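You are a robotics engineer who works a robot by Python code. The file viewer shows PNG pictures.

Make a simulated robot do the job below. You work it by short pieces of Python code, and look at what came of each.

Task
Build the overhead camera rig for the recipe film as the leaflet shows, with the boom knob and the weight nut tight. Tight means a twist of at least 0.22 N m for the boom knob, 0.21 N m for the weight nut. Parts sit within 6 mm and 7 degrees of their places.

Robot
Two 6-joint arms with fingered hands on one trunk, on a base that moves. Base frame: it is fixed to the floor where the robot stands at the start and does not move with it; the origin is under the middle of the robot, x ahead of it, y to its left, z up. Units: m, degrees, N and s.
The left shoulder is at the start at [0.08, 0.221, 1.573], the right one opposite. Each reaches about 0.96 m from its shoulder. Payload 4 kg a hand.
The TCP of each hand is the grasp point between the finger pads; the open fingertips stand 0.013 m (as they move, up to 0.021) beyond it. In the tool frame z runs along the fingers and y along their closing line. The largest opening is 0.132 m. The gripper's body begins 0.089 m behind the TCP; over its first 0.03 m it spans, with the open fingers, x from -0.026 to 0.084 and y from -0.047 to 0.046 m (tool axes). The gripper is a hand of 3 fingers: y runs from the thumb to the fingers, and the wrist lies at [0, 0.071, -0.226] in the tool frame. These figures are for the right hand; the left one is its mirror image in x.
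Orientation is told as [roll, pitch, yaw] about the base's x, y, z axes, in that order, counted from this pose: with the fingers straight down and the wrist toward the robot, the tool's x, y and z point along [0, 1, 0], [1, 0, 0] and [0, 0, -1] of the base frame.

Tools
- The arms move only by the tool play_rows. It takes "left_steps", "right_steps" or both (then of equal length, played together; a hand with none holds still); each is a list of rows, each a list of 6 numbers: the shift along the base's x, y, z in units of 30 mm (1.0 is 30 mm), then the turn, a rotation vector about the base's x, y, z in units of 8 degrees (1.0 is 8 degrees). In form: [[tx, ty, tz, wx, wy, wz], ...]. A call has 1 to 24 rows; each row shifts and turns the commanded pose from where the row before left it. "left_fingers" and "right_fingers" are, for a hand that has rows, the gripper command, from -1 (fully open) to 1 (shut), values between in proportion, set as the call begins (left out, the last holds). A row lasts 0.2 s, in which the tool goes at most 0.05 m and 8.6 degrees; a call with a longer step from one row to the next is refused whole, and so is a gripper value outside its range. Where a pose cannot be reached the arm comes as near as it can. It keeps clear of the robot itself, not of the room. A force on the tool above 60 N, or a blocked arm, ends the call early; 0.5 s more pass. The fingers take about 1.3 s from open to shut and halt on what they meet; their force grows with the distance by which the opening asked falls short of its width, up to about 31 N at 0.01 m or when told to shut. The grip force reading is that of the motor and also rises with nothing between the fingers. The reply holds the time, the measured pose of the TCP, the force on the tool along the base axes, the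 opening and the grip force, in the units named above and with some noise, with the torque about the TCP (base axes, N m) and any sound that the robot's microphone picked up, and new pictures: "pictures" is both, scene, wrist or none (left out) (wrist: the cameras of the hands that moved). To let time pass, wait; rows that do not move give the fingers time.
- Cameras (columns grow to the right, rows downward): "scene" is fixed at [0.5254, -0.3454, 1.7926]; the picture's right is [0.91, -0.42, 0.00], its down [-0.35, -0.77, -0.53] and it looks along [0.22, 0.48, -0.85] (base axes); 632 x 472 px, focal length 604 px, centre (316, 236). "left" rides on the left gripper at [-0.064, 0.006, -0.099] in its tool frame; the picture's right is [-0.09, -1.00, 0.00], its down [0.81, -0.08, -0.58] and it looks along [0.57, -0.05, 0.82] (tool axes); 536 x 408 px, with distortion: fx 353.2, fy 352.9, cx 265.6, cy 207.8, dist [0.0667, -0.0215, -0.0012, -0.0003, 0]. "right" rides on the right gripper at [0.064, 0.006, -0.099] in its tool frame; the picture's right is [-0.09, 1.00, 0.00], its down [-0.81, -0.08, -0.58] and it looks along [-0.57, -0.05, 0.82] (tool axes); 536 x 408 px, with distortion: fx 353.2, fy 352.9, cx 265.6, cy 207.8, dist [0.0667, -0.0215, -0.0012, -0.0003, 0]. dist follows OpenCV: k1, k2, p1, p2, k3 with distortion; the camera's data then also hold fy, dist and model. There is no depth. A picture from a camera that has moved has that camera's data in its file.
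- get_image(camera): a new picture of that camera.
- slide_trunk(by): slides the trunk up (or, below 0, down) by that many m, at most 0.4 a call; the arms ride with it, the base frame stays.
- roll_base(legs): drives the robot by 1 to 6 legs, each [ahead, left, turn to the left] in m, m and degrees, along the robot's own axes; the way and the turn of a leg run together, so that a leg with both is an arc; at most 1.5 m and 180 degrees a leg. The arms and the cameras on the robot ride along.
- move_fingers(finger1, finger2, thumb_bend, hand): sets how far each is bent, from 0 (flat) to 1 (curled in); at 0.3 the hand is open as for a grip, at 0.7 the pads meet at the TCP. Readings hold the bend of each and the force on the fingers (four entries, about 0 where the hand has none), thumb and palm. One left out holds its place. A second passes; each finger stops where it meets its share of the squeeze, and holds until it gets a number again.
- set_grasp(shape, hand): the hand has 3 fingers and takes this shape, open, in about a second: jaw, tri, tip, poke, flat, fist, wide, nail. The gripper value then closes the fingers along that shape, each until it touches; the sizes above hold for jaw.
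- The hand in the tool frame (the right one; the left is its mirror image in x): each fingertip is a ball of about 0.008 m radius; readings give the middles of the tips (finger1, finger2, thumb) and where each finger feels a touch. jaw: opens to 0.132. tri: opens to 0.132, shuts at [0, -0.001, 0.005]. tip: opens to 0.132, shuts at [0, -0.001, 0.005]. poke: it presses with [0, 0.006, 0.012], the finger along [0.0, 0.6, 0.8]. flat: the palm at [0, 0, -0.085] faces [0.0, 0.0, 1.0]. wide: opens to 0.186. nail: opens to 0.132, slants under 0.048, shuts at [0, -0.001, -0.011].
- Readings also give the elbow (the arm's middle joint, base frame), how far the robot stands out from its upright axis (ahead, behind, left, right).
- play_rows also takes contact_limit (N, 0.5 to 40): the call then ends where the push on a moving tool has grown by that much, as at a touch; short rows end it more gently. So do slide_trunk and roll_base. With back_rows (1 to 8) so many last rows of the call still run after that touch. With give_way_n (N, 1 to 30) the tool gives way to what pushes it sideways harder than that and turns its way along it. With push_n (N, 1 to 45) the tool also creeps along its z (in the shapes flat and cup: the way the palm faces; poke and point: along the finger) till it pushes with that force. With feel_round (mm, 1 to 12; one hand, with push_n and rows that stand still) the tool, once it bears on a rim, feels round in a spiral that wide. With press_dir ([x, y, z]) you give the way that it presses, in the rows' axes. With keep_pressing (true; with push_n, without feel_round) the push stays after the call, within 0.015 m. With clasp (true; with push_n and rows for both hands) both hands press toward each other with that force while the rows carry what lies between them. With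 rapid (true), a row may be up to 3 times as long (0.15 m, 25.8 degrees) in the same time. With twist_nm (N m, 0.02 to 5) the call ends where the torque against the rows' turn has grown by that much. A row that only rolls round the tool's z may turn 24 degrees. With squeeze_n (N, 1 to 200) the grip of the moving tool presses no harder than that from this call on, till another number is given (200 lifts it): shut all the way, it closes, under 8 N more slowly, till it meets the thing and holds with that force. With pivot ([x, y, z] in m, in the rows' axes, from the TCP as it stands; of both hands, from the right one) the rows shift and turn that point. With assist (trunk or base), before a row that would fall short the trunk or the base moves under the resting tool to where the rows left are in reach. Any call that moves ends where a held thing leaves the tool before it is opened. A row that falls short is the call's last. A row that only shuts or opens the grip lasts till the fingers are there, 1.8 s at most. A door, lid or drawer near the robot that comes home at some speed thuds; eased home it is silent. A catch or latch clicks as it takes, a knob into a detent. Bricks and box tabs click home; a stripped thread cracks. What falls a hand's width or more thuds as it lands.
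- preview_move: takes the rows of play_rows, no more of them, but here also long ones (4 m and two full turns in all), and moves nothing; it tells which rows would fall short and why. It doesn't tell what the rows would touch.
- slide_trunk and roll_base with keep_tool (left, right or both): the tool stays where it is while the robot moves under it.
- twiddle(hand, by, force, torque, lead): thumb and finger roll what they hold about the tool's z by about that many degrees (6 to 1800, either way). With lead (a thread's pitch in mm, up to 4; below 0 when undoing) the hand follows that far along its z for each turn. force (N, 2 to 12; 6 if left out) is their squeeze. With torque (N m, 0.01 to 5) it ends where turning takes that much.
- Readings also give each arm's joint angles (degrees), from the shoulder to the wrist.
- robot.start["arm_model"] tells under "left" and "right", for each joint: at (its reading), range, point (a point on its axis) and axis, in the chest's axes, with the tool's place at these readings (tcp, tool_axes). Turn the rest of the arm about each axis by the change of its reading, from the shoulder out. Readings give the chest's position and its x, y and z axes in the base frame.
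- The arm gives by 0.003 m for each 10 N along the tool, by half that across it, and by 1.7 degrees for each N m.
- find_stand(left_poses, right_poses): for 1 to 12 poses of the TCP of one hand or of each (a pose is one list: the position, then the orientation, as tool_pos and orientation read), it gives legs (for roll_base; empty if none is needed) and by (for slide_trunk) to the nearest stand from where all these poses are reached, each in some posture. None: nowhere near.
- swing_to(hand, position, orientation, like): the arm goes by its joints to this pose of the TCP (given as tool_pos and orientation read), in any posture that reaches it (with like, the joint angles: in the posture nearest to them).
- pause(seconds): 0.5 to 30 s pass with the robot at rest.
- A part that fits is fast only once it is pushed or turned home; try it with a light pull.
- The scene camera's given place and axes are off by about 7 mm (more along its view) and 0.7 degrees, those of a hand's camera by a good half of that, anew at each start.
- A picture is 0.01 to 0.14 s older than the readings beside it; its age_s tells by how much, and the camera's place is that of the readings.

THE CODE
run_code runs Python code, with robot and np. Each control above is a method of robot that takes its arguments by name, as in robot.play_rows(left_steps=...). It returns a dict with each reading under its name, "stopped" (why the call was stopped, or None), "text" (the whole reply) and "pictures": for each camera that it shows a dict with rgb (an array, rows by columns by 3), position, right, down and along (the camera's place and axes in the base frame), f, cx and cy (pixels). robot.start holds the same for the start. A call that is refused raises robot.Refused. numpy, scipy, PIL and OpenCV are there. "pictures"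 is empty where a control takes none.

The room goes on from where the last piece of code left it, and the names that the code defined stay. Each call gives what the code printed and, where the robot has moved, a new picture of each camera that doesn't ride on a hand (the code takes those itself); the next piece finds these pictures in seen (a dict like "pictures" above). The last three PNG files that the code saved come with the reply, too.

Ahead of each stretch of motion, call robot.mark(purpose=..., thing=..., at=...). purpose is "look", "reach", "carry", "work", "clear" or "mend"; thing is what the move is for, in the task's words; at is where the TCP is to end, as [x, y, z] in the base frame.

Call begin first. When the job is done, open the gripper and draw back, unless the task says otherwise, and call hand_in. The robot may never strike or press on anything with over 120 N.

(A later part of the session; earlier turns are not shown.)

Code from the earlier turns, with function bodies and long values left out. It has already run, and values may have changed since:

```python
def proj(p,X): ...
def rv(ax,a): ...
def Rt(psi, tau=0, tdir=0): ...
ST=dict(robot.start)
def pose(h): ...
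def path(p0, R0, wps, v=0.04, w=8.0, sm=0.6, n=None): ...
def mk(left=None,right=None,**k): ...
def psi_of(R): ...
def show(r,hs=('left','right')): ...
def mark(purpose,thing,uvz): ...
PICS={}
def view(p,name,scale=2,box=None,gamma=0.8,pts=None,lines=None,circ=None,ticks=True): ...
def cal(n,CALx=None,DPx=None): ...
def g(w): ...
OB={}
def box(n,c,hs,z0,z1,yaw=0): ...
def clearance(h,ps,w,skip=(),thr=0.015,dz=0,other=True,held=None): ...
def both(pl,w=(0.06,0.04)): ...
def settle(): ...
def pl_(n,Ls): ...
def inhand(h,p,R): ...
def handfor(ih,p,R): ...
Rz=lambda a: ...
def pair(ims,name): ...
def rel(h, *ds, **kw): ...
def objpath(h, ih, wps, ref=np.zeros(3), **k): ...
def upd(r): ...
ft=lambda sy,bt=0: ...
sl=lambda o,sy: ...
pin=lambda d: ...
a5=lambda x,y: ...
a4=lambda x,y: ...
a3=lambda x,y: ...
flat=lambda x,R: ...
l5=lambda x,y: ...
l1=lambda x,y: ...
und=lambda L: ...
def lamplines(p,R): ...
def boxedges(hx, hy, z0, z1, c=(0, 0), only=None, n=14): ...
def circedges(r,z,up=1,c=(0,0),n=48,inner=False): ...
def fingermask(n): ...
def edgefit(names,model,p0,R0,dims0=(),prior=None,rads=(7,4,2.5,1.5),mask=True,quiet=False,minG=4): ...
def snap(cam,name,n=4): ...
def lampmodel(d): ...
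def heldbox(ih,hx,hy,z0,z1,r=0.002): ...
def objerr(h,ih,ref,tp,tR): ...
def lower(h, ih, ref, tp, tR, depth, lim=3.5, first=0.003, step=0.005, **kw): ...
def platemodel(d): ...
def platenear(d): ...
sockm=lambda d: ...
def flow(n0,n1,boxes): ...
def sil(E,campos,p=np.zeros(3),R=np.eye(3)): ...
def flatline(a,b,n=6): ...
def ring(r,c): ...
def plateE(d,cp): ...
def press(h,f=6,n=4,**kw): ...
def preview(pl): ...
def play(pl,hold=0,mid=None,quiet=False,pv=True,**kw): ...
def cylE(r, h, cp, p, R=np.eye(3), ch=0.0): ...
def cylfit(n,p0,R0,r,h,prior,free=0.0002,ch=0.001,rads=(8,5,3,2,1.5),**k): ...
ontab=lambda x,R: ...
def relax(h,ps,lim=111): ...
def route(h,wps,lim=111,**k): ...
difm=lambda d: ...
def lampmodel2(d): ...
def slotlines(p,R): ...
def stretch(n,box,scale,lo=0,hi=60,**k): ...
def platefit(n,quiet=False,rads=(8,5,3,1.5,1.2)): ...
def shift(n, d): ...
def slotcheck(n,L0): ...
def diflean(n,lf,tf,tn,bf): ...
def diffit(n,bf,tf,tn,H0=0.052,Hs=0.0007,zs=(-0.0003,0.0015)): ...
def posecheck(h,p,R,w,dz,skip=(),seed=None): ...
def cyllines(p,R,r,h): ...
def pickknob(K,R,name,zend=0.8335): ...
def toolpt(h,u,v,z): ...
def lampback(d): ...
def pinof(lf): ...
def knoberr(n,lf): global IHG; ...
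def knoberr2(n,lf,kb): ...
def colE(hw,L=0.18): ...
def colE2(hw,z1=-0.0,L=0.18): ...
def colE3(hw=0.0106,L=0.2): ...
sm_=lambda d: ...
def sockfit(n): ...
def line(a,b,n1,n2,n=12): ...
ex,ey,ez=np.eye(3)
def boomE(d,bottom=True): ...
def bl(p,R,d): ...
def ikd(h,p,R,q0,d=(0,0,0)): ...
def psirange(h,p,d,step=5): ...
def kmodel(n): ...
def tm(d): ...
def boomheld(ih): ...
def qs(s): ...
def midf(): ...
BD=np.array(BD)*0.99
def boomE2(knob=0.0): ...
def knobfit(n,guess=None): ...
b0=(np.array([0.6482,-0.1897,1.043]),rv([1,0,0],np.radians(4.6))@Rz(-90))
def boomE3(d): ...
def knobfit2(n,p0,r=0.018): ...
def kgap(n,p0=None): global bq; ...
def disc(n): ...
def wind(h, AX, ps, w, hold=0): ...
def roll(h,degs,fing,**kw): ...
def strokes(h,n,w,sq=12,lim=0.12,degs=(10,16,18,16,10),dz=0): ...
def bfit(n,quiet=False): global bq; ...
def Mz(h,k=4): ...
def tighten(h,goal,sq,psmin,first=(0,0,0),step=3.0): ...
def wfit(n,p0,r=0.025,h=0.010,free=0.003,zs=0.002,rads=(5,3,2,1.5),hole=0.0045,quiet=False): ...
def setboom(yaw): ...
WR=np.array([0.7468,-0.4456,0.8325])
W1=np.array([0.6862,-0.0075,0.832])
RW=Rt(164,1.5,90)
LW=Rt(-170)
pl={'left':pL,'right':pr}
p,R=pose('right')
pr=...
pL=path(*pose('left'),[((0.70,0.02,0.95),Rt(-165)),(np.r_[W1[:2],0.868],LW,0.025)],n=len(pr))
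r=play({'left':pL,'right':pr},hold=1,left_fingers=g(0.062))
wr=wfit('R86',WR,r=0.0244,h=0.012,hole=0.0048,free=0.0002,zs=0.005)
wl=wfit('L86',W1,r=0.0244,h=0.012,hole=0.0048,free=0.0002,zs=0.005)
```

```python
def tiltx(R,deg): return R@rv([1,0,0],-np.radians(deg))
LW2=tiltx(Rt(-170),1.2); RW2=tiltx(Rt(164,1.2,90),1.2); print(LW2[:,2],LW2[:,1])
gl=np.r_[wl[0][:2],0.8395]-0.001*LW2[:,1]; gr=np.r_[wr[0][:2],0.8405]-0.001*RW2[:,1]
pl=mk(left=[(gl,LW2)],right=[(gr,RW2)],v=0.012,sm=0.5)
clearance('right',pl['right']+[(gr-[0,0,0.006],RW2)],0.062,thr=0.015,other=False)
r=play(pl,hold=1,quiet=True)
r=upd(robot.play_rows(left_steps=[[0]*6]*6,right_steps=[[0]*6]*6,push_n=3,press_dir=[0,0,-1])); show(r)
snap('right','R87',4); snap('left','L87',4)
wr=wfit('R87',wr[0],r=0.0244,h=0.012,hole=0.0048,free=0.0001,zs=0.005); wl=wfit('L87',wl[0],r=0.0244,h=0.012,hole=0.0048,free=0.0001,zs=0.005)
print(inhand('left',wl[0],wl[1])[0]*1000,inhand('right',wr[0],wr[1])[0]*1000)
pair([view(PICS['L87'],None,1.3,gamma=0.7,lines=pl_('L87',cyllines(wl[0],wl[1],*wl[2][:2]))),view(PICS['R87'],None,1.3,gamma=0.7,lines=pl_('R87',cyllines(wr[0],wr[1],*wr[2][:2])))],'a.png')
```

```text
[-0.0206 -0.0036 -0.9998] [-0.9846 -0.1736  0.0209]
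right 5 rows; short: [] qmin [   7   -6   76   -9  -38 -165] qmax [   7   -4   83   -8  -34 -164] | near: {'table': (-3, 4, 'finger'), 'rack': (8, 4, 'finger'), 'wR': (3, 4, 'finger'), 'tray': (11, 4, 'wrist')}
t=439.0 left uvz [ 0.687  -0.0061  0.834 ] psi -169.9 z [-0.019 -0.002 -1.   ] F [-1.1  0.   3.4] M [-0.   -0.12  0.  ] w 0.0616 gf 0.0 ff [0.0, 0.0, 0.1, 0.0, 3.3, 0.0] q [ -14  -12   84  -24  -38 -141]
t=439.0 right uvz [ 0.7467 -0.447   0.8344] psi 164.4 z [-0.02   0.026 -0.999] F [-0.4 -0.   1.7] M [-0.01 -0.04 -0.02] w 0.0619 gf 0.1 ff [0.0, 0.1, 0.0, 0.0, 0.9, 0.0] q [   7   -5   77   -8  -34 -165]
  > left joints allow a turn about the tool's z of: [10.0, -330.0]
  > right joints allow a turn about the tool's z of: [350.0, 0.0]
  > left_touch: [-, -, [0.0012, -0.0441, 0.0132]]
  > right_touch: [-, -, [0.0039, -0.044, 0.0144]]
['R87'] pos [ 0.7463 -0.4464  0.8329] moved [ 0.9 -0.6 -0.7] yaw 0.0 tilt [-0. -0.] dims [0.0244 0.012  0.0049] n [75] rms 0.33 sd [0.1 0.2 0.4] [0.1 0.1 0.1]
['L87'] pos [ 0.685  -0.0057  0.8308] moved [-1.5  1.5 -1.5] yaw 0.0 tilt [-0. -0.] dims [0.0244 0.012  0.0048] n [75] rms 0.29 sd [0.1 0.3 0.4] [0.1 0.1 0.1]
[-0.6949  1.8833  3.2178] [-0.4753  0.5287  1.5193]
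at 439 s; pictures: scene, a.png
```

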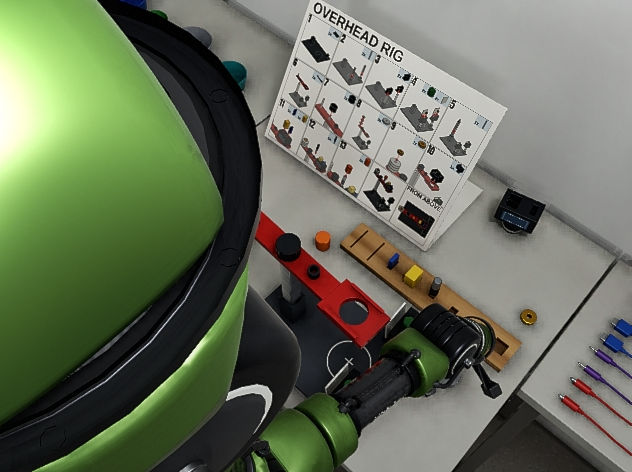

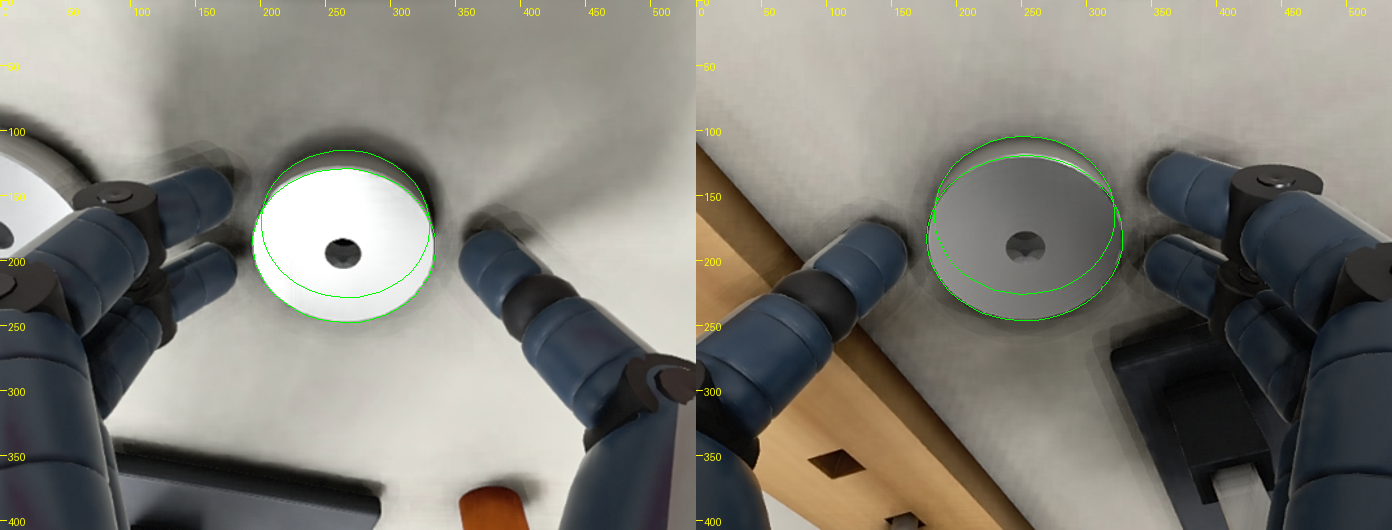

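```python
r=upd(robot.play_rows(left_steps=[[0]*6]*5,right_steps=[[0]*6]*5,left_fingers=1,right_fingers=1,squeeze_n=20,push_n=3,press_dir=[0,0,-1])); show(r)
if min(ST['left_grip_force'],ST['right_grip_force'])>12:
    mark('carry','weights',(0.652,-0.119,1.06))
    up=[[0,0,0.1,0,0,0],[0,0,0.2,0,0,0],[0,0,0.2,0,0,0]]
    r=upd(robot.play_rows(left_steps=up,right_steps=up)); show(r)
snap('right','R88',4); snap('left','L88',4)
def wheld(n,ih,quiet=False):
    t,S=PICS[n]['tcp']; p0,R0=t+S@ih[0],S@ih[1]; cp=cal(n)['position']
    E=cylE(0.0244,0.012,cp,p0,R0,0.0006)+[(e[0],e[1],e[2],e[2]) for e in circedges(0.0048,0,n=20,inner=True)]
    f=edgefit(n,lambda d:E,p0,R0,prior=lambda x,R:[x[5]/0.001,x[3]/0.03,x[4]/0.03],rads=(6,4,2.5,1.5),quiet=quiet)
    return f[0],f[1]
IHL=(np.array([-0.0007,0.001,0.003]),LW2.T); IHR=(np.array([-0.0005,0.001,0.0015]),RW2.T)
wl=wheld('L88',IHL); wr=wheld('R88',IHR); IHL=inhand('left',*wl); IHR=inhand('right',*wr); print(IHL[0]*1000,IHR[0]*1000)
pair([view(PICS['L88'],None,3,(160,80,390,280),gamma=0.7,lines=pl_('L88',cyllines(*wl,0.0244,0.012))),view(PICS['R88'],None,3,(140,80,370,280),gamma=0.7,lines=pl_('R88',cyllines(*wr,0.0244,0.012)))],'a.png')
```

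```text
t=441.1 left uvz [ 0.6864 -0.007   0.8345] psi -169.8 z [-0.017 -0.001 -1.   ] F [0.  0.1 3.1] M [-0.01 -0.08 -0.01] w 0.042 gf 19.9 ff [9.8, 9.5, 0.0, 0.0, 23.0, 0.1] q [ -14  -12   84  -24  -38 -141]
t=441.1 right uvz [ 0.7466 -0.4475  0.8352] psi 164.2 z [-0.017  0.027 -0.999] F [0.7 0.2 3.6] M [-0.04 -0.04  0.04] w 0.0421 gf 20.3 ff [10.0, 10.0, 0.1, 0.0, 22.9, 0.1] q [   7   -5   77   -8  -34 -165]
  > left joints allow a turn about the tool's z of: [10.0, -330.0]
  > right joints allow a turn about the tool's z of: [350.0, 0.0]
  > left_touch: [[-0.0097, 0.0229, 0.0052], [0.0097, 0.0214, 0.005], [0.0002, -0.0249, 0.0046]]
  > right_touch: [[0.0088, 0.0232, 0.0047], [-0.0087, 0.0237, 0.0052], [0.0013, -0.0249, 0.005]]
t=442.3 left uvz [ 0.6867 -0.0058  0.8466] psi -169.9 z [-0.021 -0.001 -1.   ] F [ 0.1 -0.2 -1.6] M [ 0.01 -0.    0.02] w 0.0419 gf 19.9 ff [9.7, 9.7, 0.0, 0.0, 18.9, 0.1] q [ -14  -13   87  -23  -40 -143]
t=442.3 right uvz [ 0.7463 -0.4468  0.8491] psi 164.3 z [-0.019  0.027 -0.999] F [ 0.6  0.9 -1.4] M [-0.01 -0.03  0.  ] w 0.0421 gf 20.5 ff [10.0, 9.8, 0.0, 0.0, 19.2, 0.0] q [   7   -6   81   -8  -37 -166]
  > left joints allow a turn about the tool's z of: [10.0, -330.0]
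  > right joints allow a turn about the tool's z of: [340.0, 0.0]
  > left_touch: [[-0.0094, 0.0229, 0.0057], [0.0088, 0.0226, 0.0047], [-0.0004, -0.0237, 0.0031]]
  > right_touch: [[0.0092, 0.0231, 0.0059], [-0.0084, 0.0241, 0.0051], [-0.0001, -0.0232, 0.0024]]
['L88'] pos [ 0.6856 -0.0051  0.8446] moved [0.  0.2 0.9] yaw 0.0 tilt [-0.6 -0.3] dims [] n [61] rms 0.22 sd [0.1 0.1 0.2] [0.4 0.5 0.1]
['R88'] pos [ 0.7456 -0.4461  0.8479] moved [ 0.1 -0.1  0.3] yaw 0.3 tilt [ 0.1 -0.2] dims [] n [57] rms 0.23 sd [0.1 0.1 0.2] [0.5 0.5 0.1]
[-0.9125  0.9387  2.0856] [-0.4581  0.8444  1.2446]
at 442 s; pictures: scene, a.png
```

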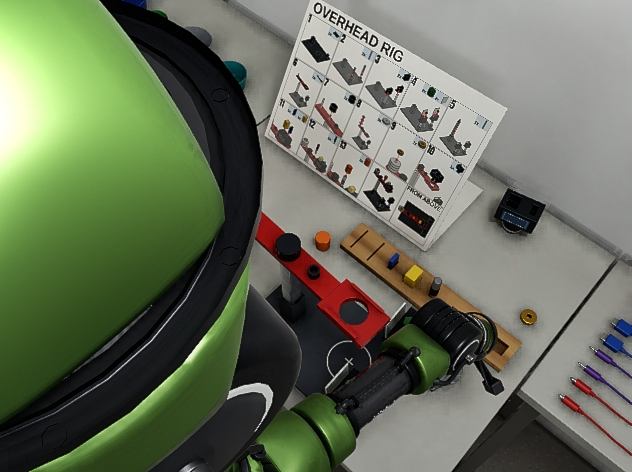

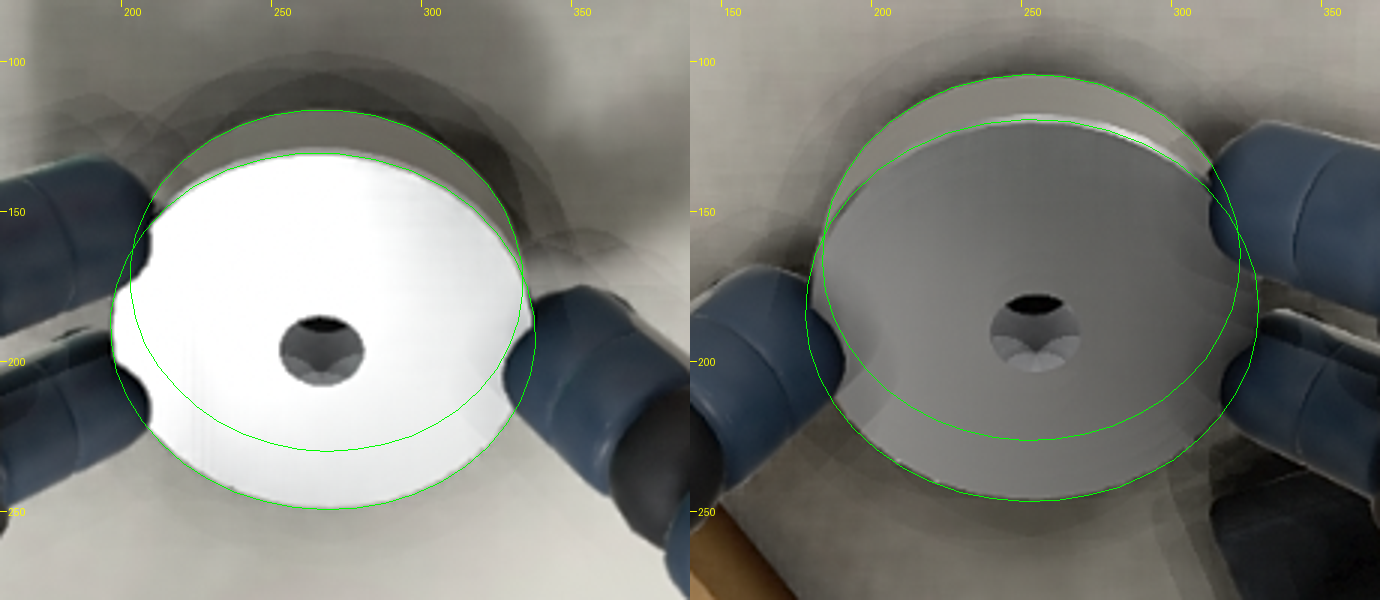

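```python
for k in('w1','wR'): OB.pop(k,None)
def discheld(ih,r=0.0244,h=0.012):
    a=np.linspace(0,2*np.pi,12,endpoint=False); P=np.array([(r*np.cos(x),r*np.sin(x),z) for x in a for z in(0,-h)]+[(0,0,-h)]); return np.c_[P@ih[1].T+ih[0],np.full(len(P),0.001)]
PIN=np.array([0.6485,-0.189,0])+Rz(-92.7)@[-0.07,0,0]; PIN[2]=1.091; print(PIN)
Rl=Rz(0)
eL=handfor(IHL,PIN+[0,0,0.012+0.014],Rl)
pL=path(*pose('left'),[((0.69,0.0,0.93),LW2),((0.685,-0.01,1.09),LW2),(eL[0]+[0.005,0.03,0.008],eL[1]),(eL[0],eL[1],0.02)],v=0.042)
pr=path(*pose('right'),[((0.755,-0.452,0.91),RW2),((0.785,-0.46,1.05),Rt(158)),((0.77,-0.34,1.125),Rt(165))],n=len(pL))
clearance('left',pL,0.042,thr=0.03,other=False,held=discheld(IHL)); clearance('right',pr,0.042,thr=0.03,other=False,held=discheld(IHR))
pl={'left':pL,'right':pr}; both(pl)
r=play(pl,hold=1); settle()
snap('left','L89',8); snap('right','R89',6)
wl=wheld('L89',IHL); IHL=inhand('left',*wl); print(IHL[0]*1000)
pair([view(PICS['L89'],None,1.5,gamma=0.7),view(PICS['R89'],None,1.5,gamma=0.7)],'a.png')
```

```text
[ 0.6518 -0.1191  1.091 ]
left 12 rows; short: [] qmin [ -37  -16   90  -27  -92 -156] qmax [ -12   -9  132  -15  -42 -141] | near: {'table': (23, 0, 'held'), 'bpin': (12, 11, 'held')}
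right 12 rows; short: [] qmin [ -12   -6   82  -17  -85 -167] qmax [   7    0  121   -7  -39 -157] | near: {'table': (24, 0, 'held'), 'rack': (29, 0, 'finger'), 'lampF': (29, 0, 'finger'), 'tray': (22, 0, 'wrist')}
arm-arm mm 97 at 11
t=445.2 left uvz [ 0.6534 -0.1175  1.1191] psi -170.4 z [-0.032 -0.002 -0.999] F [ 0.4 -1.1 -1.7] M [-0.01  0.    0.02] w 0.0424 gf 19.8 ff [9.7, 9.8, 0.1, 0.0, 18.5, 0.1] q [ -38   -9  131  -27  -93 -142]
t=445.2 right uvz [ 0.7708 -0.3387  1.1233] psi 164.7 z [-0.001 -0.001 -1.   ] F [-0.4  0.4 -1.3] M [-0.03  0.03  0.  ] w 0.042 gf 20.1 ff [10.0, 9.8, 0.0, 0.1, 18.6, 0.0] q [ -12    0  122  -18  -85 -156]
  > left joints allow a turn about the tool's z of: [30.0, -40.0]
  > right joints allow a turn about the tool's z of: [60.0, -10.0]
  > left_touch: [[-0.0095, 0.0232, 0.0054], [0.0089, 0.0233, 0.0056], [0.0001, -0.0241, 0.003]]
  > right_touch: [[0.0092, 0.0232, 0.0046], [-0.0083, 0.0239, 0.0051], [-0.0001, -0.024, 0.0024]]
['L89'] pos [ 0.6523 -0.1168  1.1168] moved [ 0.  -0.  -0.3] yaw -0.4 tilt [0.9 0.5] dims [] n [61] rms 0.27 sd [0.1 0.1 0.2] [0.4 0.5 0.1]
[-0.8791  0.9103  2.3462]
at 446 s; pictures: scene, a.png
```

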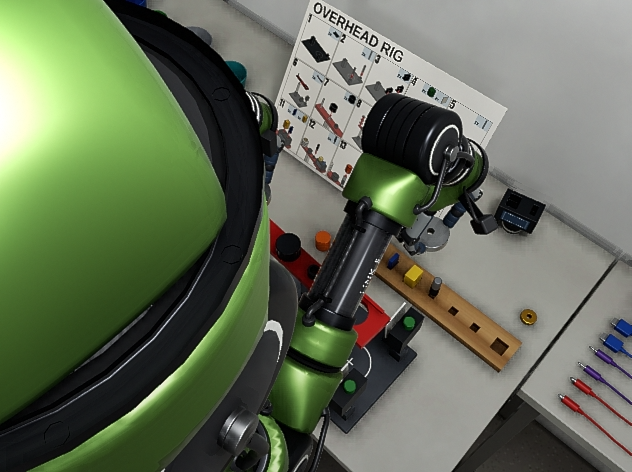

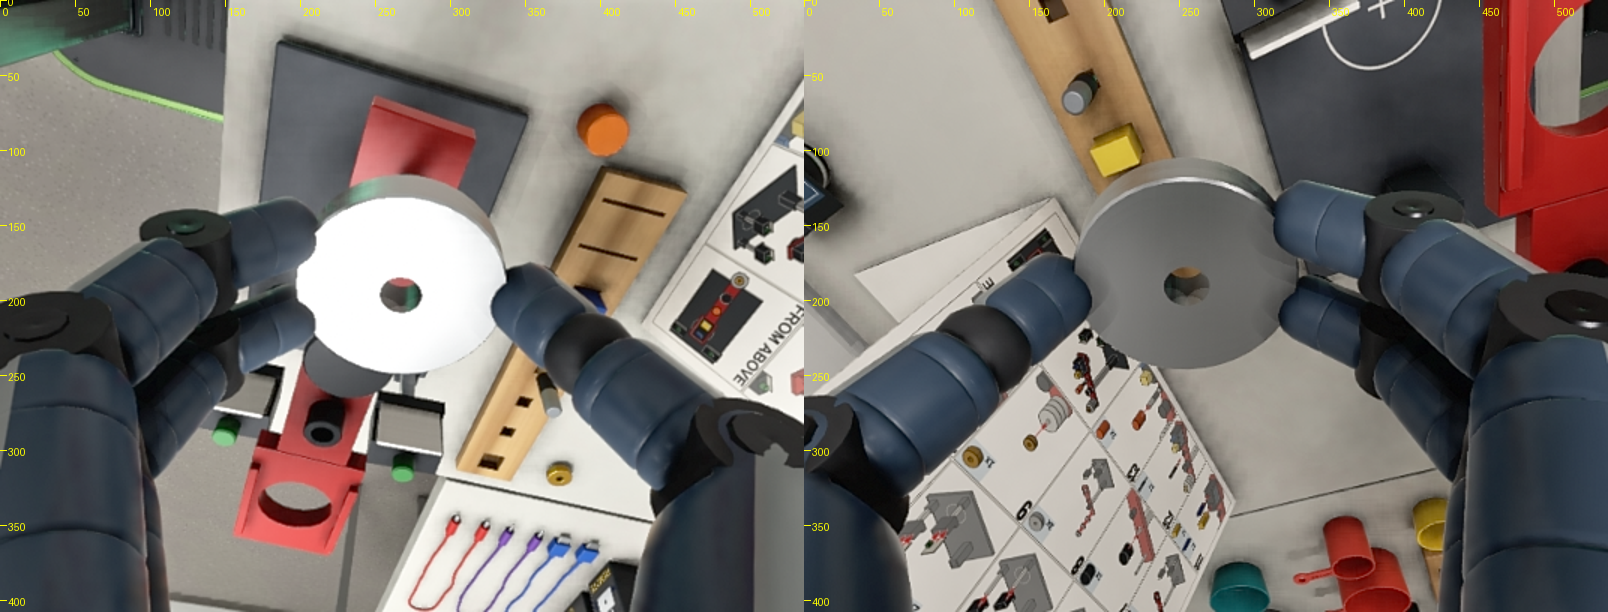

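```python
for n in('R71','R72','R76','R78'):
    b=edgefit([n],lambda d:boomE3([-0.0895]),np.array([0.6485,-0.189,1.0445]),b0[1],prior=lambda x,R:[x[4]/0.01,x[3]/0.003],rads=(6,4,3,2,1.5),minG=6,quiet=True)
    p0=b[0]+b[1]@[-0.070,0,0.047]
    k=cylfit(n,p0,b[1],0.004,0.047,lambda x,R:[x[3]/0.002,x[4]/0.002,(x[2]-x[7]*b[1][2,2]-(b[0]+b[1]@[-0.07,0,0])[2])/0.0001],free=0.001,rads=(5,3,2,1.5),quiet=True)
    print(n,(b[1].T@(k[0]-b[0])*1000).round(1),k[2])
def boomE4(parts=('end','far','tray')):
    hw,t,x0,x1,x2,hw2,hh,xl,rl=BD; x0=-0.0895; E=[]
    for s in(1,-1):
        if 'end' in parts: E.append(line((x0,s*hw,0),(-0.068,s*hw,0),ez,s*ey,10))
        if 'mid' in parts: E.append(line((-0.04,s*hw,0),(0.02,s*hw,0),ez,s*ey,12))
        if 'far' in parts: E.append(line((0.045,s*hw,0),(x1-0.008,s*hw,0),ez,s*ey,10))
        if 'tray' in parts: E.append(line((x1,s*hw,0),(x1,s*hw2,0),ez,-ex,4))
    if 'end' in parts: E.append(line((x0,-hw,0),(x0,hw,0),ez,-ex,14)); E.append(line((x0,-hw,-t),(x0,hw,-t),-ez,-ex,8))
    if 'tray' in parts: E.append(line((x2,-hw2,0),(x2,hw2,0),ez,ex)); E+=circedges(rl,0,c=(xl,0),n=32,inner=True)
    if 'far' in parts: E+=[(e[0],e[1],e[2],e[2]) for e in circedges(0.0057,0.0133,c=(0.053,0),n=16,inner=True)]
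    return E
def bfit4(n,parts=('end','far','tray'),start=None,rads=(7,5,3,2,1.5),quiet=False):
    global BQ
    s=BQ if start is None else start
    b=edgefit([n],lambda d:boomE4(parts),s[0],s[1],prior=lambda x,R:[R[0,2]/0.007,R[1,2]/0.007],rads=rads,minG=6,quiet=quiet); BQ=b[:2]; return BQ
BQ=(np.array([0.6485,-0.189,1.043]),Rz(-92.7))
b=bfit4('L89'); pin=b[0]+b[1]@[-0.070,0,0.047]; print('pin',pin,'disc bottom',wl[0]+wl[1]@[0,0,-0.012])
view(PICS['L89'],'a.png',2.6,(140,50,360,380),gamma=0.7,lines=pl_('L89',[e[0]@b[1].T+b[0] for e in boomE4()]+cyllines(pin,b[1],0.004,0.047)))
```

```text
R71 [-67.9  -0.   49.2] [0.004 0.049]
R72 [-67.9  -0.   49.5] [0.0039 0.0493]
R76 [-68.1   0.1  49.3] [0.004  0.0492]
R78 [-68.2   0.1  49.5] [0.004  0.0493]
['L89'] pos [ 0.6482 -0.1872  1.0414] moved [-0.3  1.8 -1.6] yaw -92.8 tilt [-0.  -0.3] dims [] n [129] rms 0.24 sd [0.1 0.1 0.3] [0.1 0.3 0. ]
pin [ 0.6515 -0.1175  1.0887] disc bottom [ 0.6521 -0.1169  1.1048]
at 446 s; pictures: a.png
```

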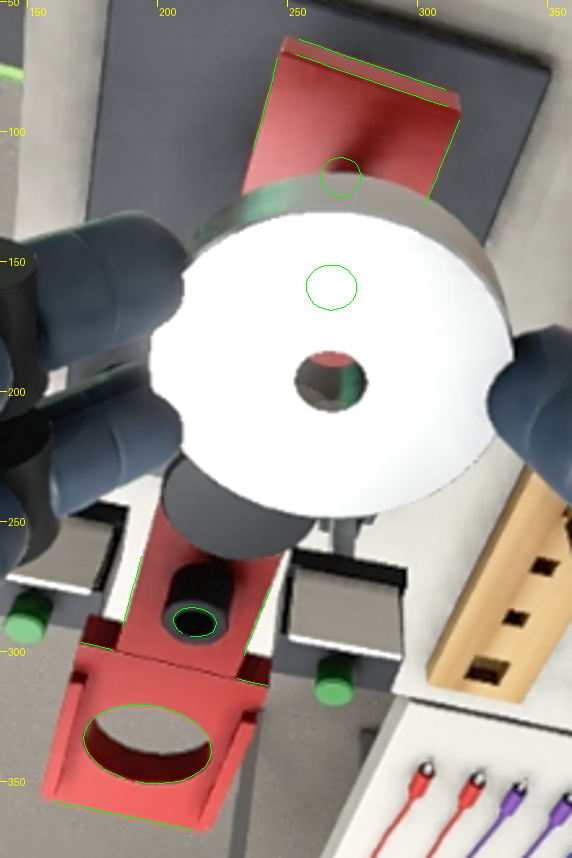

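```python
PL=np.array([-0.068,0,0.0493]); db=np.array([0,0,-0.012])
def overpin(h,n,ih,gap,parts=('end','far','tray')):
    w=wheld(n,ih,quiet=True); ih=inhand(h,*w); b=bfit4(n,parts,quiet=True); pin=b[0]+b[1]@PL; e=w[0]+w[1]@db-pin
    print('disc - pin mm',(e*1000).round(1),'disc tilt',np.degrees(w[1][:2,2]).round(1),'boom tilt',np.degrees(b[1][:2,2]).round(1),'yaw %.1f'%np.degrees(np.arctan2(b[1][1,0],b[1][0,0])),'in hand',(ih[0]*1000).round(1))
    return ih,pin,e
IHL,pin,e=overpin('left','L89',IHL,0)
r=play(objpath('left',IHL,[(pin+[0,0,0.003],Rz(-0.4))],db,v=0.005),hold=1,quiet=True); settle()
snap('left','L90',8); IHL,pin,e=overpin('left','L90',IHL,0)
view(PICS['L90'],'a.png',2.6,(140,50,360,380),gamma=0.7,lines=pl_('L90',[e_[0]@BQ[1].T+BQ[0] for e_ in boomE4()]+cyllines(pin,BQ[1],0.004,0.049)))
```

```text
disc - pin mm [ 0.7  2.7 13.8] disc tilt [1.  0.4] boom tilt [-0.  -0.3] yaw -92.8 in hand [-0.9  0.9  2.3]
disc - pin mm [ 0.4 -1.6  4.1] disc tilt [0.2 0.1] boom tilt [ 0.1 -0.1] yaw -92.7 in hand [-0.9  0.9  2.3]
at 447 s; pictures: scene, a.png
```

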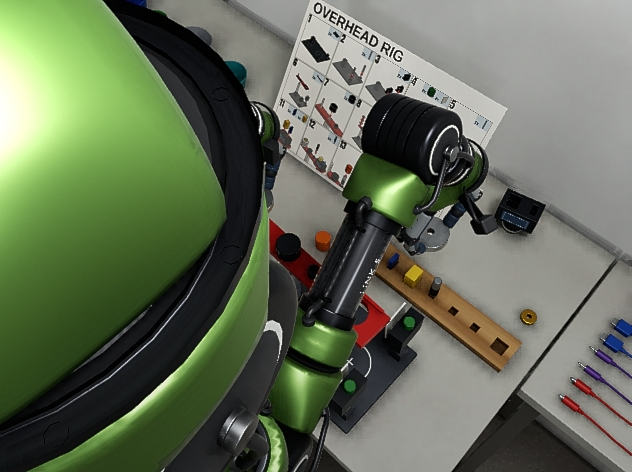

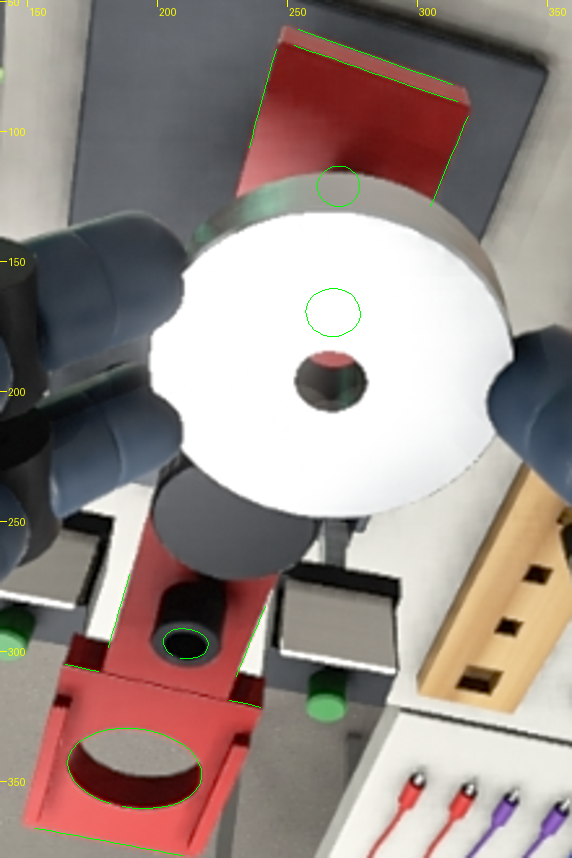

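```python
z0=pose('left')[0][2]
r=rel('left',(-e[0],-e[1]*0.9,-0.001),(0,0,0),*[(0,0,-0.002)]*4,*[(0,0,-0.005)]*7,*[(0,0,-0.003)]*2,*[(0,0,-0.0015)]*4,contact_limit=3)
print('down',(z0-pose('left')[0][2])*1000)
snap('left','L91',6); IHL,pin,e=overpin('left','L91',IHL,0,('far','tray'))
view(PICS['L91'],'a.png',2,gamma=0.7)
```

```text
STOPPED: stopped in row 18 (left hand): the force on the tool changed by as much as was asked; the commanded pose now lies on the row's line, as far along as the tool got
t=451.6 left uvz [ 0.6502 -0.1224  1.059 ] psi -170.0 z [-0.018  0.003 -1.   ] F [ 0.4 -0.4 -0.4] M [-0.02 -0.08  0.01] w 0.0421 gf 20.2 ff [10.2, 10.3, 0.0, 0.1, 19.2, 0.1] q [ -39  -13  123  -29  -83 -135]
  > left joints allow a turn about the tool's z of: [30.0, -50.0]
  > stopped in row 18 (left hand): the force on the tool changed by as much as was asked; the commanded pose now lies on the row's line, as far along as the tool got
  > left_touch: [[-0.0091, 0.0231, 0.0047], [0.0086, 0.0224, 0.0046], [0.0002, -0.0254, 0.0047]]
down 50.7933772378204
disc - pin mm [ -0.6   1.6 -47. ] disc tilt [0.5 0.5] boom tilt [-0.1 -0.4] yaw -92.9 in hand [-0.9  0.1  2.5]
at 452 s; pictures: scene, a.png
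```

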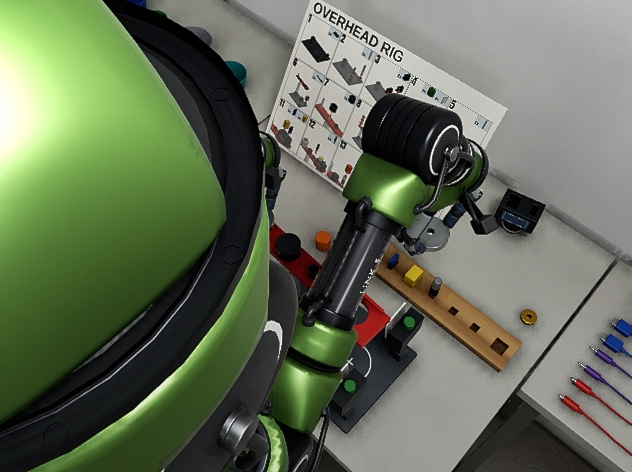

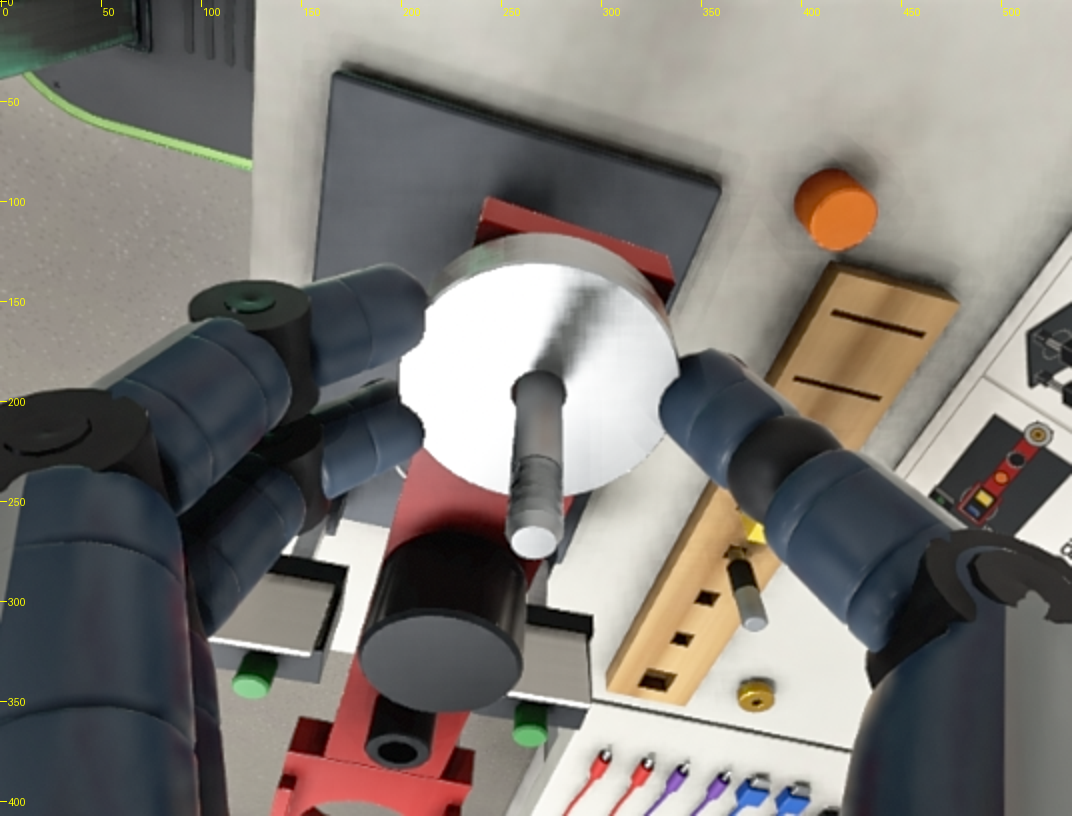

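```python
W2=np.array([0.5961,-0.0275,0.831])
p,R=pose('left')
pL=path(p,R,[(p+[-0.003,0.03,0.02],R,0.025),((0.625,0.0,1.06),LW2),((0.60,-0.015,0.92),LW2),(np.r_[W2[:2],0.866],LW2,0.025)],v=0.04)
PIN=np.array([0.6515,-0.121,1.0925])
Rr=Rz(14); eR=handfor(IHR,PIN+[0,0,0.012+0.012],Rr); print(psi_of(eR[1]))
pr=path(*pose('right'),[((0.72,-0.26,1.128),Rt(170),0.022),(eR[0]+[0.008,-0.02,0.006],eR[1],0.03),(eR[0],eR[1],0.012)],v=0.03)
n=max(len(pL),len(pr)); pL+=[pL[-1]]*(n-len(pL)); pr+=[pr[-1]]*(n-len(pr))
box('wts',PIN[:2],(0.022,0.022),1.043,1.056)
clearance('left',pL,0.062,thr=0.03,other=False); clearance('right',pr,0.042,thr=0.03,other=False,held=discheld(IHR))
pl={'left':pL,'right':pr}; both(pl); assert preview(pl)
mark('clear','weights',p+[0,0.03,0.02])
r=upd(robot.play_rows(left_steps=[[0]*6],left_fingers=g(0.062)))
mark('carry','weights',eR[0])
r=play(pl,hold=1); settle()
snap('left','L92',6); snap('right','R92',8)
IHR,pin,e=overpin('right','R92',IHR,0,('mid','far'))
wl=wfit('L92',W2,r=0.0244,h=0.012,hole=0.0048,free=0.0002,zs=0.005)
pair([view(PICS['L92'],None,1.5,gamma=0.7,lines=pl_('L92',cyllines(wl[0],wl[1],*wl[2][:2]))),view(PICS['R92'],None,1.5,gamma=0.7,lines=pl_('R92',[e_[0]@BQ[1].T+BQ[0] for e_ in boomE4(('mid','far'))]+cyllines(pin,BQ[1],0.004,0.049)))],'a.png')
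```

```text
178.0254692082115
left 12 rows; short: [] qmin [ -37  -28   99  -31  -83 -152] qmax [ -17  -13  131  -18  -45 -128] | near: {'table': (29, 11, 'finger'), 'w2': (23, 11, 'finger'), 'boom': (14, 0, 'finger'), 'bpin': (24, 0, 'finger'), 'wts': (6, 0, 'finger')}
right 12 rows; short: [] qmin [ -50   -3  120  -29  -93 -156] qmax [ -14    1  125  -18  -85 -136] | near: {'bpin': (11, 11, 'held')}
arm-arm mm 39 at 11
t=455.6 left uvz [ 0.5971 -0.0254  0.8653] psi -170.0 z [-0.014 -0.006 -1.   ] F [-0.3  1.   0.4] M [0.02 0.01 0.01] w 0.0613 gf 0.0 ff [0.0, 0.1, 0.0, 0.0, 0.0, 0.0] q [ -26  -25   99  -31  -45 -127]
t=455.6 right uvz [ 0.6509 -0.1211  1.1176] psi 178.0 z [-0.02   0.019 -1.   ] F [-0.9  0.2 -1.3] M [-0.01  0.03  0.  ] w 0.0417 gf 19.8 ff [10.6, 9.9, 0.1, 0.0, 19.0, 0.1] q [ -50    0  120  -29  -93 -136]
  > left joints allow a turn about the tool's z of: [20.0, -50.0]
  > right joints allow a turn about the tool's z of: [40.0, -30.0]
  > right_touch: [[0.009, 0.0222, 0.0055], [-0.0093, 0.0239, 0.005], [-0.0003, -0.0247, 0.0033]]
disc - pin mm [-1.1  2.1 11.2] disc tilt [0.  0.4] boom tilt [-0. -0.] yaw -91.8 in hand [-0.5  0.7  1. ]
['L92'] pos [ 0.5945 -0.0257  0.832 ] moved [-1.6  1.8  1. ] yaw 0.0 tilt [-0.  0.] dims [0.0245 0.0119 0.0048] n [75] rms 0.27 sd [0.1 0.5 1. ] [0.1 0.1 0.1]
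at 456 s; pictures: scene, a.png
```

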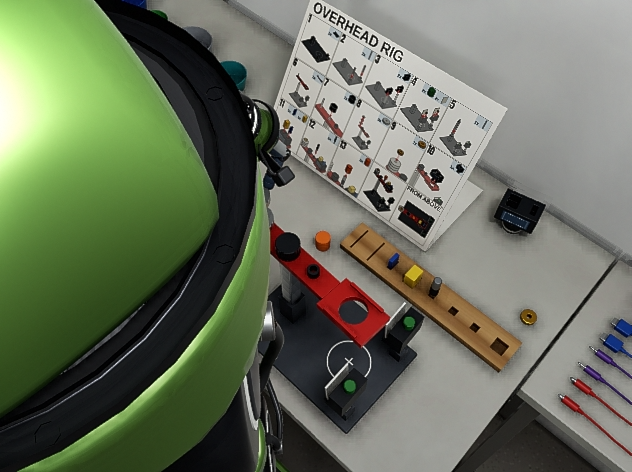

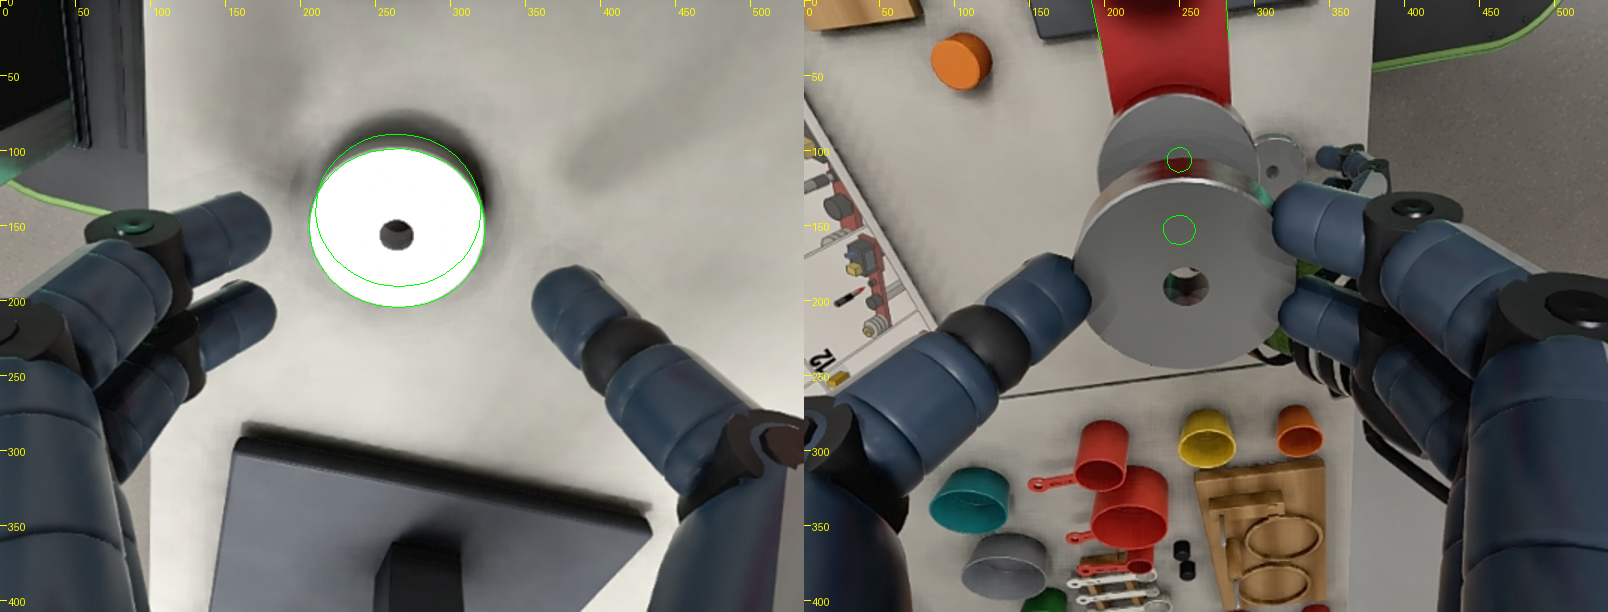

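```python
def lowerw(n,p0,ztop,w,zs=0.0007):
    # the weight already on the pin: near arc of its top only, where the held one does not hide it
    c=cal(n); cp=c['position']; p0=np.r_[p0[:2],ztop]
    E=cylE(0.0244,0.012,cp,p0,np.eye(3),0.0006); poly=np.concatenate([proj(c,L) for L in cyllines(w[0],w[1],0.026,0.013)])
    from scipy.spatial import Delaunay
    D=Delaunay(poly); E2=[]
    for e in E:
        k=D.find_simplex(proj(c,e[0]+p0))<0
        if k.any(): E2.append(tuple(x[k] for x in e))
    f=edgefit(n,lambda d:E2,p0,np.eye(3),prior=lambda x,R:flat(x,R)+[(x[2]-ztop)/zs,x[5]/0.001],rads=(6,4,2.5,1.5),minG=5)
    return f[0],E2
w=wheld('R92',IHR,quiet=True); print(BQ[0])
lw,E2=lowerw('R92',pin,BQ[0][2]+0.012,w,0.002)
view(PICS['R92'],'a.png',5,(175,0,335,170),gamma=0.7,lines=pl_('R92',cyllines(lw,np.eye(3),0.0244,0.012)))
print('held - lower',((w[0]+w[1]@db-lw)*1000).round(1))
```

```text
[ 0.649  -0.1908  1.0444]
['R92'] pos [ 0.6514 -0.1214  1.0575] moved [0.2 1.4 1.1] yaw -0.0 tilt [ 0. -0.] dims [] n [34] rms 0.33 sd [0.1 0.2 0.9] [0.1 0.1 0.1]
held - lower [-1.3  0.7 47.4]
at 456 s; pictures: a.png
```

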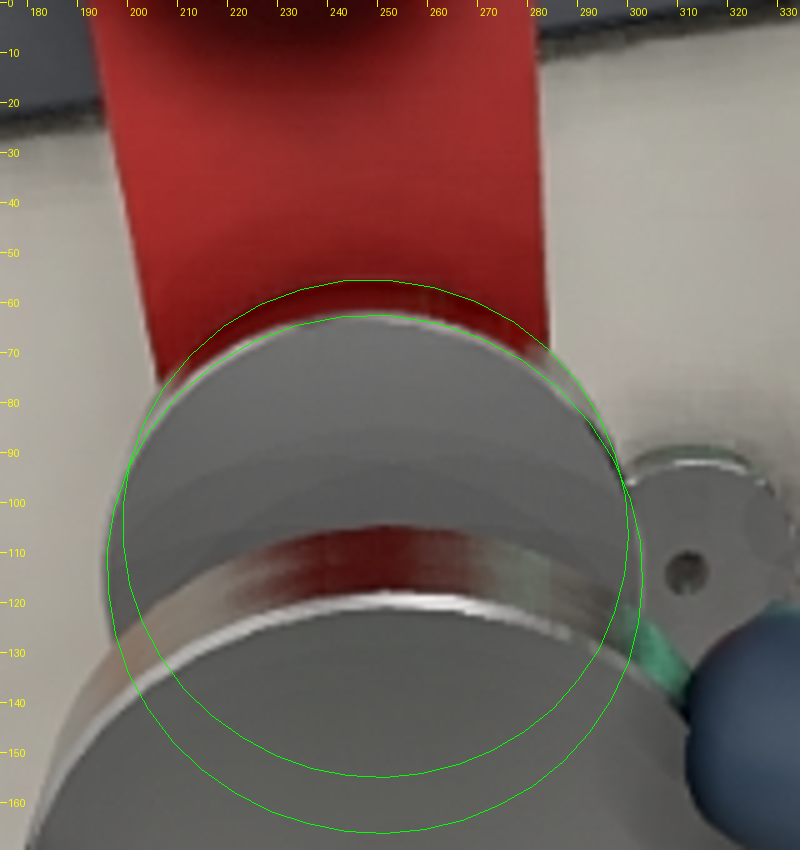

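```python
def lowerw(n,p0,ztop,w,zs=0.001):
    from scipy.spatial import Delaunay
    c=cal(n); p0=np.r_[p0[:2],ztop]
    D=Delaunay(np.concatenate([proj(c,L) for L in cyllines(w[0],w[1],w[2]+0.0016,0.013)])); E2=[]
    for e in circedges(0.0243,-0.0003,n=72):
        k=D.find_simplex(proj(c,e[0]+p0))<0; E2.append(tuple(x[k] for x in (e[0],e[1],e[2],e[2])))
    f=edgefit(n,lambda d:E2,p0,np.eye(3),prior=lambda x,R:flat(x,R)+[(x[2]-ztop)/zs,x[5]/0.001],rads=(6,4,2.5,1.5),minG=5)
    return f[0]
LW3=tiltx(Rt(-170),0.8)
gl=np.r_[wl[0][:2],0.8385]-0.001*LW3[:,1]
pL=path(*pose('left'),[(gl,LW3)],v=0.012,sm=0.5)
pr=objpath('right',IHR,[(np.r_[0.6513,-0.1216,1.0565+0.0373+0.003],Rr)],db,n=len(pL))['right']
r=play({'left':pL,'right':pr},hold=1,quiet=True)
mark('reach','weights',gl)
r=upd(robot.play_rows(left_steps=[[0]*6]*5,push_n=3,press_dir=[0,0,-1])); show(r,['left'])
snap('left','L93',4); wl=wfit('L93',wl[0],r=0.0244,h=0.012,hole=0.0048,free=0.0001,zs=0.005); il=inhand('left',wl[0],wl[1])[0]*1000; print(il)
if np.abs(il[:2]).max()<3 and il[2]<4.2:
    r=upd(robot.play_rows(left_steps=[[0]*6]*5,left_fingers=1,squeeze_n=20,push_n=3,press_dir=[0,0,-1])); show(r,['left'])
snap('right','R93',8)
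w=wheld('R93',IHR,quiet=True); IHR=inhand('right',*w)
lw=lowerw('R93',lw,1.0565,(w[0],w[1],0.0244)); e=w[0]+w[1]@db-lw; print('held - lower',(e*1000).round(1))
view(PICS['R93'],'a.png',5,(175,0,335,170),gamma=0.7,lines=pl_('R93',cyllines(lw,np.eye(3),0.0244,0.012)[:1]))
```

```text
t=458.8 left uvz [ 0.596  -0.0266  0.8355] psi -170.1 z [-0.012 -0.008 -1.   ] F [-0.1  0.7 -0.2] M [-0.01 -0.04 -0.02] w 0.0613 gf 0.1 ff [0.1, 0.1, 0.0, 0.1, 0.7, 0.0] q [ -27  -24   93  -34  -41 -123]
  > left joints allow a turn about the tool's z of: [10.0, -80.0]
  > left_touch: [-, -, [-0.0036, -0.0442, 0.0132]]
['L93'] pos [ 0.5957 -0.0261  0.8326] moved [ 1.2 -0.4  0.6] yaw -0.0 tilt [-0.  0.] dims [0.0244 0.012  0.0048] n [74] rms 0.28 sd [0.1 0.3 0.4] [0.1 0.1 0.1]
[-0.5615  0.1451  2.8138]
t=461.4 left uvz [ 0.5958 -0.0272  0.8329] psi -170.0 z [-0.014 -0.006 -1.   ] F [0.5 1.3 2.6] M [ 0.03 -0.    0.  ] w 0.0434 gf 20.2 ff [10.0, 9.2, 0.0, 0.1, 20.2, 0.1] q [ -26  -24   92  -35  -41 -123]
  > left joints allow a turn about the tool's z of: [10.0, -80.0]
  > left_touch: [[-0.009, 0.0237, 0.0049], [0.009, 0.0228, 0.0055], [-0.001, -0.0248, 0.0037]]
['R93'] pos [ 0.6511 -0.1216  1.0575] moved [-0.3 -0.2  1. ] yaw -0.0 tilt [0. 0.] dims [] n [35] rms 0.32 sd [0.1 0.2 0.7] [0.1 0.1 0.1]
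held - lower [ 0.2  1.8 39. ]
at 461 s; pictures: scene, a.png
```

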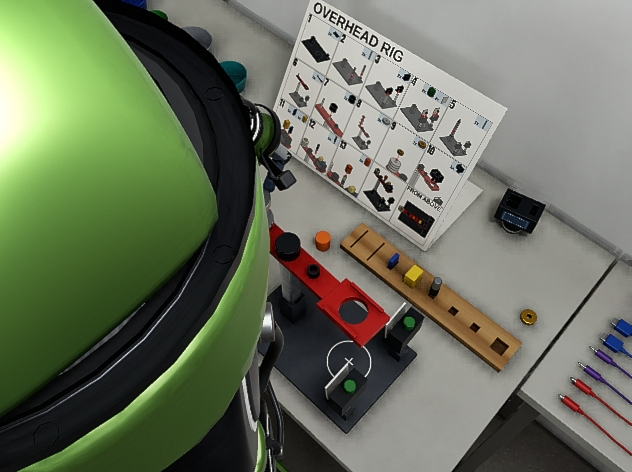

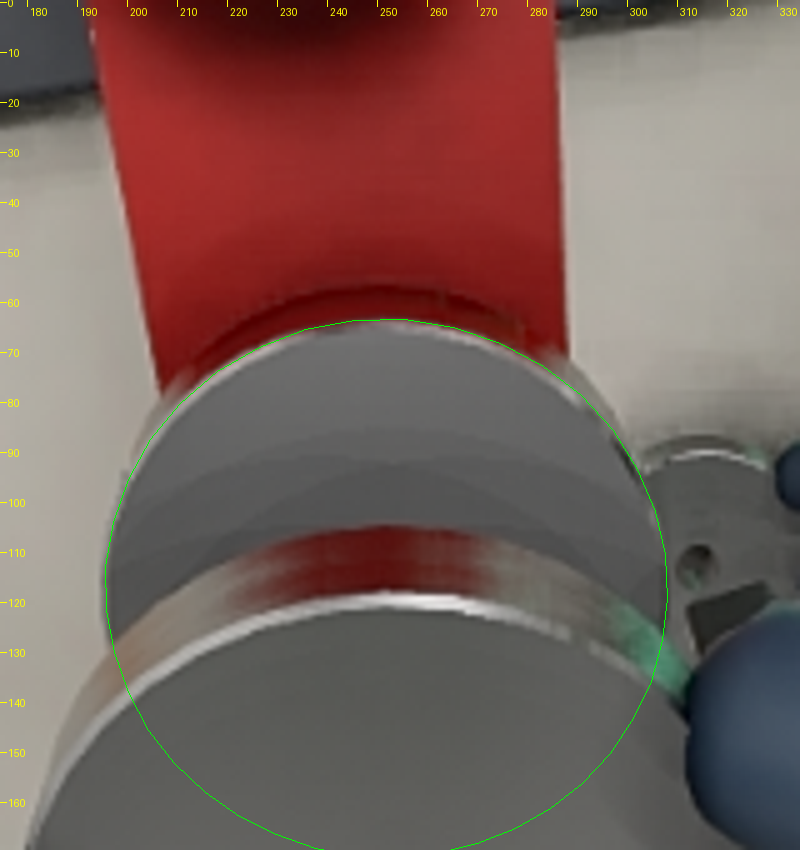

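```python
mark('carry','weights',(0.651,-0.121,1.07))
z0=pose('right')[0][2]
r=rel('right',(0,-0.002,0),(0,0,0),*[(0,0,-0.002)]*4,*[(0,0,-0.005)]*5,*[(0,0,-0.002)]*2,*[(0,0,-0.0015)]*4,contact_limit=3)
print('down',(z0-pose('right')[0][2])*1000)
snap('right','R94',6)
view(PICS['R94'],'a.png',2,gamma=0.7)
```

```text
STOPPED: stopped in row 17 (right hand): the force on the tool changed by as much as was asked; the commanded pose now lies on the row's line, as far along as the tool got
t=465.3 right uvz [ 0.6532 -0.1229  1.0721] psi 178.0 z [-0.021  0.033 -0.999] F [ 0.1 -0.2 -1.7] M [-0.01  0.02 -0.01] w 0.0421 gf 19.8 ff [11.2, 10.0, 0.1, 0.0, 19.5, 0.0] q [ -50   -3  115  -29  -86 -132]
  > right joints allow a turn about the tool's z of: [50.0, -30.0]
  > stopped in row 17 (right hand): the force on the tool changed by as much as was asked; the commanded pose now lies on the row's line, as far along as the tool got
  > right_touch: [[0.0086, 0.0222, 0.0051], [-0.0088, 0.0237, 0.0046], [-0.0005, -0.024, 0.0032]]
down 37.45522059785644
at 465 s; pictures: scene, a.png
```

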